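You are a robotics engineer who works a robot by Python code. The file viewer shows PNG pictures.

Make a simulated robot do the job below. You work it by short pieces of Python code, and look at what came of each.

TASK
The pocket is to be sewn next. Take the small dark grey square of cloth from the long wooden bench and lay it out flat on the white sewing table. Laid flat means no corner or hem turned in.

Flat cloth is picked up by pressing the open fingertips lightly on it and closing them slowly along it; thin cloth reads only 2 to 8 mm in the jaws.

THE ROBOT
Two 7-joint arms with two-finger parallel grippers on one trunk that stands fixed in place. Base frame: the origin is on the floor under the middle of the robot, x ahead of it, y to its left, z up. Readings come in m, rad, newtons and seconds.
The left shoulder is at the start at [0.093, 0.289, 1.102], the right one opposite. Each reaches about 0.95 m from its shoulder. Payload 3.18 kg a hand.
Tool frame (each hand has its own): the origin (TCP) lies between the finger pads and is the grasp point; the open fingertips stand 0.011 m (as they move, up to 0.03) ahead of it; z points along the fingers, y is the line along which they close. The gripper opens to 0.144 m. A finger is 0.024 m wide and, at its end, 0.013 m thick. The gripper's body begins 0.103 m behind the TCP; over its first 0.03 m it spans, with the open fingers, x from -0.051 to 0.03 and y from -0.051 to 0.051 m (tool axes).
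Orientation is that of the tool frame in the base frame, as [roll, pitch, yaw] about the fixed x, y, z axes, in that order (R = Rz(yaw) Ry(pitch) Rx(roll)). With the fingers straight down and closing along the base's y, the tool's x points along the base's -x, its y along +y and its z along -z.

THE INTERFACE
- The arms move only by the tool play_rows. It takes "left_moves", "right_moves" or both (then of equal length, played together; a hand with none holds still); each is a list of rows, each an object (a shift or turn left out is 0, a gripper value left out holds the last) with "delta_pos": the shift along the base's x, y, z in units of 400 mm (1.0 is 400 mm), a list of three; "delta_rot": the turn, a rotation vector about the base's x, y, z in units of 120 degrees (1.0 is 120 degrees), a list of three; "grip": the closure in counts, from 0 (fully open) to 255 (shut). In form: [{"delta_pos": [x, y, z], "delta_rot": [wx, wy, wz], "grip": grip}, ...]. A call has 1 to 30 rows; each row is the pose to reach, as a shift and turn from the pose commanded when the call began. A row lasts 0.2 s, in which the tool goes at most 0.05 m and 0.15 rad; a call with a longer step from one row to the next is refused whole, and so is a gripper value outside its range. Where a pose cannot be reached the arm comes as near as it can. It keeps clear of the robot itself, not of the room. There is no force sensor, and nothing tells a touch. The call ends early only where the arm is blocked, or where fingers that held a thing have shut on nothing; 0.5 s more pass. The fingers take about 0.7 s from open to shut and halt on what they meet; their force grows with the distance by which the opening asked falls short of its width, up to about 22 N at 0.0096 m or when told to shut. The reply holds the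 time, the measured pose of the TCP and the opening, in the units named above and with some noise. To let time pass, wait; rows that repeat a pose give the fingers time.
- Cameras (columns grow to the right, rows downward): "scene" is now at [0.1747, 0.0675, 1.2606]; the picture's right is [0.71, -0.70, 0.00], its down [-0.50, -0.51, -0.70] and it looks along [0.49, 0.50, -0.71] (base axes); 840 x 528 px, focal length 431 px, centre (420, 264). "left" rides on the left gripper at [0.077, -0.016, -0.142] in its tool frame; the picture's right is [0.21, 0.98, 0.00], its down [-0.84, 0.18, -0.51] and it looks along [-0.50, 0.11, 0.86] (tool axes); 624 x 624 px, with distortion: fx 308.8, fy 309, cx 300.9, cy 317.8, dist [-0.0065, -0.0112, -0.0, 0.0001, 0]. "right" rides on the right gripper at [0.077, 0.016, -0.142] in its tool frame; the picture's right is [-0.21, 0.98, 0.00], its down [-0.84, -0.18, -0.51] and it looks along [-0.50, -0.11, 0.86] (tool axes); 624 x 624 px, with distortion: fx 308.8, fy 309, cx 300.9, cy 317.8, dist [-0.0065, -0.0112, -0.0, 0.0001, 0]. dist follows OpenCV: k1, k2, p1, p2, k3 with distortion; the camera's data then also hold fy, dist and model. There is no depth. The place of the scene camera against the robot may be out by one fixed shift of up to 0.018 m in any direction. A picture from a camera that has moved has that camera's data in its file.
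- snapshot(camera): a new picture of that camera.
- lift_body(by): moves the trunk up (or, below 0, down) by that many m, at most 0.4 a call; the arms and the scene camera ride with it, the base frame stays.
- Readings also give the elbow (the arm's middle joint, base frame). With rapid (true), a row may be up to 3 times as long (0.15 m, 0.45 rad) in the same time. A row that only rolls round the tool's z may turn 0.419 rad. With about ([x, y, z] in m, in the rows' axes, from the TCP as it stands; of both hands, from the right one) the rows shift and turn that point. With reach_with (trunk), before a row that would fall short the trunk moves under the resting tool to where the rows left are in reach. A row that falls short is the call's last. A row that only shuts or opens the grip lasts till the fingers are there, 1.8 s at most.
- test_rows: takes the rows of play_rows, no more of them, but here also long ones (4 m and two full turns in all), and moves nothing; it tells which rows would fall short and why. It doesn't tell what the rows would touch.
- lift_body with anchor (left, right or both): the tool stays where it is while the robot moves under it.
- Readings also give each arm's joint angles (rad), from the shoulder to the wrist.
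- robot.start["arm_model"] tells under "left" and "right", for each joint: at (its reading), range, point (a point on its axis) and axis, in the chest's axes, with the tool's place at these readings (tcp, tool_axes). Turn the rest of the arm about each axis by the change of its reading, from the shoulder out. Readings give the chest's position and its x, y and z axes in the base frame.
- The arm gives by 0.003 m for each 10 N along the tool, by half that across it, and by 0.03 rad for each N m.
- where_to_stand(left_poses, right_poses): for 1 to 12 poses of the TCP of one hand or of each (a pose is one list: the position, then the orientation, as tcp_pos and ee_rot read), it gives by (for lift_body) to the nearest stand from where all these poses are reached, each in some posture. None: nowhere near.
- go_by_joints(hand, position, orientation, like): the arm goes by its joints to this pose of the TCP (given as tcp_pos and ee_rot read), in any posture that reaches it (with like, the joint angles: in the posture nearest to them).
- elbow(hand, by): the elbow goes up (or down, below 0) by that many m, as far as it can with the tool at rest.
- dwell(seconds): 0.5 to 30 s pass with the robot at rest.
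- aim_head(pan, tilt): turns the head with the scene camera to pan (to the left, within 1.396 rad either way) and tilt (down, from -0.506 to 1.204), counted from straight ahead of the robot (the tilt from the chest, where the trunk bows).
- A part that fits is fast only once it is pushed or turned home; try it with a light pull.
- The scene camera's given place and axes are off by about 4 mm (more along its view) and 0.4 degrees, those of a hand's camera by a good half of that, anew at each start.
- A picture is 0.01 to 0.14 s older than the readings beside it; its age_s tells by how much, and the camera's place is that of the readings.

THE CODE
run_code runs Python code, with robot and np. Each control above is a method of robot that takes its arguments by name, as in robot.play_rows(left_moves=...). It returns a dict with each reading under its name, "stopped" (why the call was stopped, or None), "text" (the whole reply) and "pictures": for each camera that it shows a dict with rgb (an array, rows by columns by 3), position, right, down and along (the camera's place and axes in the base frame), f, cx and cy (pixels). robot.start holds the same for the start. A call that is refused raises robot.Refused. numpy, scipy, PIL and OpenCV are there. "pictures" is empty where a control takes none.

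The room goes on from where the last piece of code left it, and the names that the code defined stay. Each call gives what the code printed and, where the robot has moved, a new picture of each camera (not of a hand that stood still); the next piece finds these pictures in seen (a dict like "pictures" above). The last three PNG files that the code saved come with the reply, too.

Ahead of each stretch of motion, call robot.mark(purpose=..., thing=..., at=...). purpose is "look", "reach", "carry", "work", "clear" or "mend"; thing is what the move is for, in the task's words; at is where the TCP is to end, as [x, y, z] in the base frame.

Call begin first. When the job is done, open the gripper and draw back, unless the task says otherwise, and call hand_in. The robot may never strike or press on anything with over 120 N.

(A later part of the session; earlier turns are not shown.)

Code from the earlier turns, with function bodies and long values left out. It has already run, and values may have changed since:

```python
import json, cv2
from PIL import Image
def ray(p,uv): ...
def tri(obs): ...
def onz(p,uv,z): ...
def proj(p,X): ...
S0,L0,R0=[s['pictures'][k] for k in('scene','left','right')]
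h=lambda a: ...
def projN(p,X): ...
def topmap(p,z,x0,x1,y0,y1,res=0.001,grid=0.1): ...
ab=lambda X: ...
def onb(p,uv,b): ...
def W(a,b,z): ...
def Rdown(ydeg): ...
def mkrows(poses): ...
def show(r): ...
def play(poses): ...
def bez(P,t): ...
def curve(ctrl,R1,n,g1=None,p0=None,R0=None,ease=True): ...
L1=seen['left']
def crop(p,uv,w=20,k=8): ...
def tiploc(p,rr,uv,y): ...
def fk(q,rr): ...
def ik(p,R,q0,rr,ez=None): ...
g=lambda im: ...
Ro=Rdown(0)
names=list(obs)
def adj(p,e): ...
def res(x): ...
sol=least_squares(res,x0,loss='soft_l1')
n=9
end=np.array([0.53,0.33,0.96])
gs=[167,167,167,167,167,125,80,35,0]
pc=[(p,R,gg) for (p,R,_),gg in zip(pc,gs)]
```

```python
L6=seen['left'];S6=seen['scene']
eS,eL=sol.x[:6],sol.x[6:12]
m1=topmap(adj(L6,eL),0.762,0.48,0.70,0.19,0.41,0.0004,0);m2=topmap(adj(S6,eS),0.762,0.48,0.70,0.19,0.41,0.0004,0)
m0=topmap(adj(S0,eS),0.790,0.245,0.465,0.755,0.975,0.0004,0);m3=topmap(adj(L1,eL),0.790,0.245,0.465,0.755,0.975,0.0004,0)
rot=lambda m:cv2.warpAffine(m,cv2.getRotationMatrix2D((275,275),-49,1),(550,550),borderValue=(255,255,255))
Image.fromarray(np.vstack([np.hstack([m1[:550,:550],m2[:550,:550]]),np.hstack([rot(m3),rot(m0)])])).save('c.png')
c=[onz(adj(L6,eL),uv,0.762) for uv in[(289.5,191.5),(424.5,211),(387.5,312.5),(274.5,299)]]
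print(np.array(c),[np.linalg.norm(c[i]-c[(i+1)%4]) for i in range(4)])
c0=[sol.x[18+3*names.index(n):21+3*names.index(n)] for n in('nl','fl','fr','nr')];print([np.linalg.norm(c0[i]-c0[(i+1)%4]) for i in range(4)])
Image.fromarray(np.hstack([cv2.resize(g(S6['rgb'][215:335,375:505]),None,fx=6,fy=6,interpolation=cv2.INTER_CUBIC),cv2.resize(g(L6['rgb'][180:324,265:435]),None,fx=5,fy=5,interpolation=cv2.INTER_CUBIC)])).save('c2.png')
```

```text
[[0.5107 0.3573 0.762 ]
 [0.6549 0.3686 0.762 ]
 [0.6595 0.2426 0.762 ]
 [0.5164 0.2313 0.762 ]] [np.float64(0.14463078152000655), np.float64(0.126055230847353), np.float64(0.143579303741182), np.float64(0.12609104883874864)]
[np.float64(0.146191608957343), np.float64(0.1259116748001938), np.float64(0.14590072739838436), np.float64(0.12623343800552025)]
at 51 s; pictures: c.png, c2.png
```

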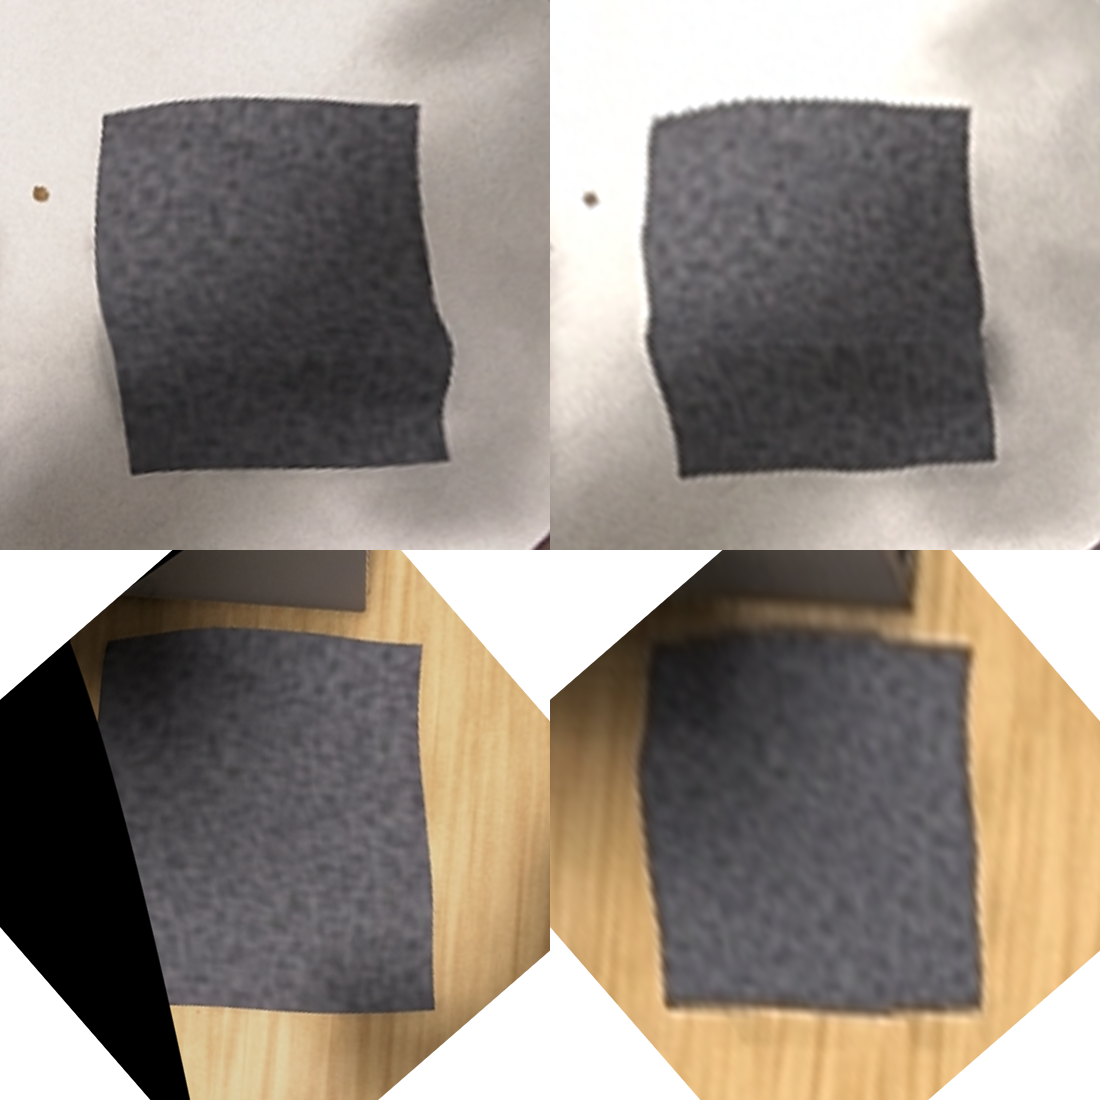

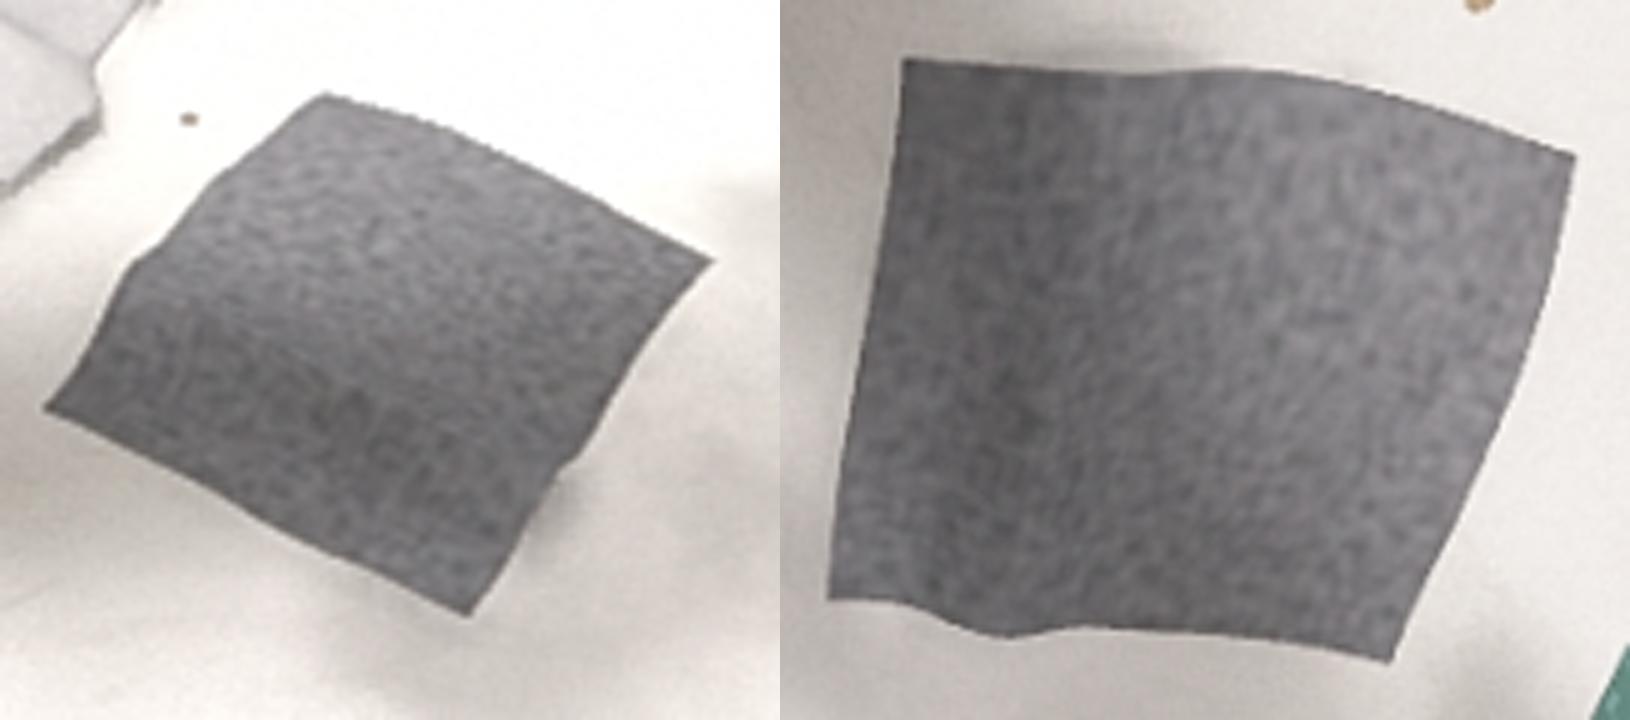

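```python
robot.dwell(seconds=2)
L7=robot.snapshot(camera='left')['pictures']['left'];S7=robot.snapshot(camera='scene')['pictures']['scene'];R7=robot.snapshot(camera='right')['pictures']['right']
eR=sol.x[12:18]
def edges(p):
    m=cv2.cvtColor(topmap(p,0.762,0.48,0.70,0.19,0.41,0.0004,0),cv2.COLOR_RGB2GRAY).astype(float);out=[]
    for x in np.arange(0.522,0.65,0.008):
        row=m[int((0.70-x)/.0004)-1:int((0.70-x)/.0004)+2].mean(0);d=np.where(row[70:500]<118)[0]+70
        out.append((x,0.41-d.min()*.0004,0.41-d.max()*.0004) if len(d) else (x,np.nan,np.nan))
    return np.array(out)
a_,b_,c_=edges(adj(L7,eL)),edges(adj(S7,eS)),edges(adj(L6,eL))
k=lambda p,y:(y-p['position'][1])/(p['position'][2]-.762)
for i in range(len(a_)):print('%.3f'%a_[i,0],['%.1f'%(1000*(a_[i,j]-b_[i,j])/(k(L7,a_[i,j])-k(S7,b_[i,j]))) for j in(1,2)],'change %.1f'%(1000*(a_[i,2]-c_[i,2])))
uv=proj(R7,[0.585,0.3,0.762]);print(uv)
Image.fromarray(R7['rgb']).resize((1248,1248),Image.LANCZOS).save('r7.png')
```

```text
0.522 ['0.5', '-0.0'] change 0.8
0.530 ['1.1', '-0.5'] change 0.0
0.538 ['1.6', '0.9'] change 0.8
0.546 ['4.7', '4.1'] change 0.8
0.554 ['6.3', '5.9'] change 0.4
0.562 ['6.8', '7.2'] change 0.8
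0.570 ['2.7', '5.0'] change 0.8
0.578 ['-0.5', '0.5'] change 0.4
0.586 ['-0.0', '-0.0'] change 0.4
0.594 ['-0.5', '0.5'] change 0.4
0.602 ['1.1', '-0.0'] change 0.8
0.610 ['-1.1', '0.5'] change 0.4
0.618 ['-0.5', '-0.0'] change 0.8
0.626 ['-1.1', '-0.0'] change 0.4
0.634 ['-0.5', '0.5'] change 0.0
0.642 ['-0.0', '-0.5'] change 0.4
[511.1918 222.7224]
at 53 s; pictures: scene, r7.png
```

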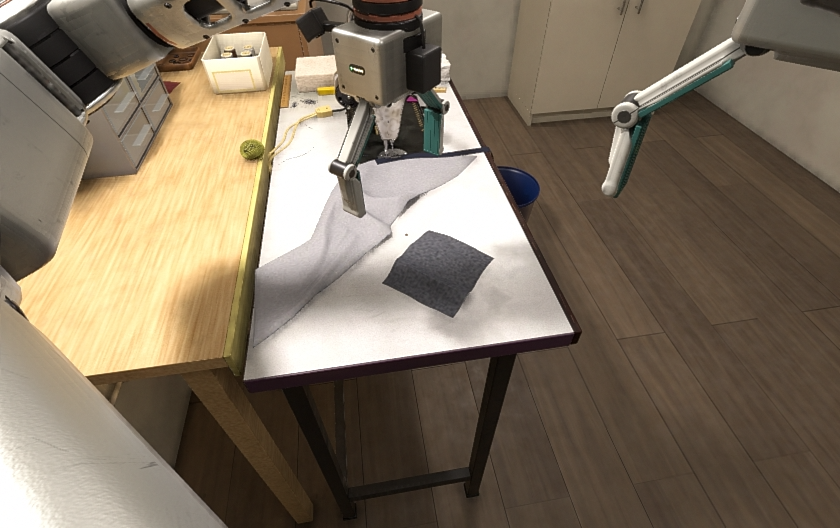

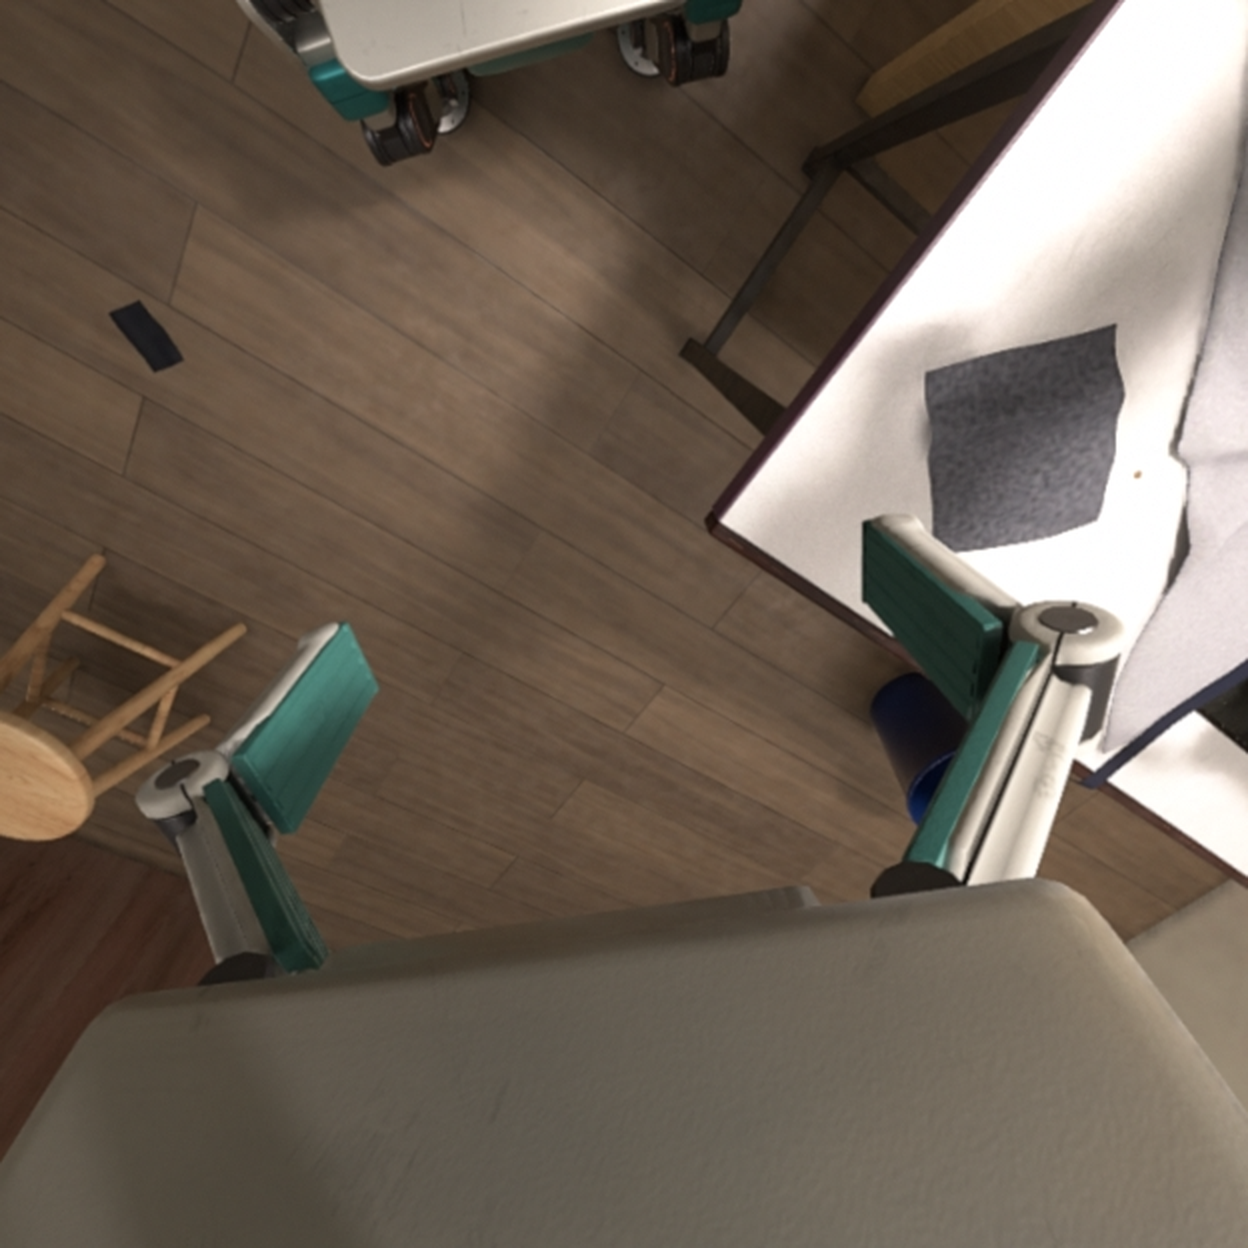

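Request:
hand_in()

```text
Handed in.
```

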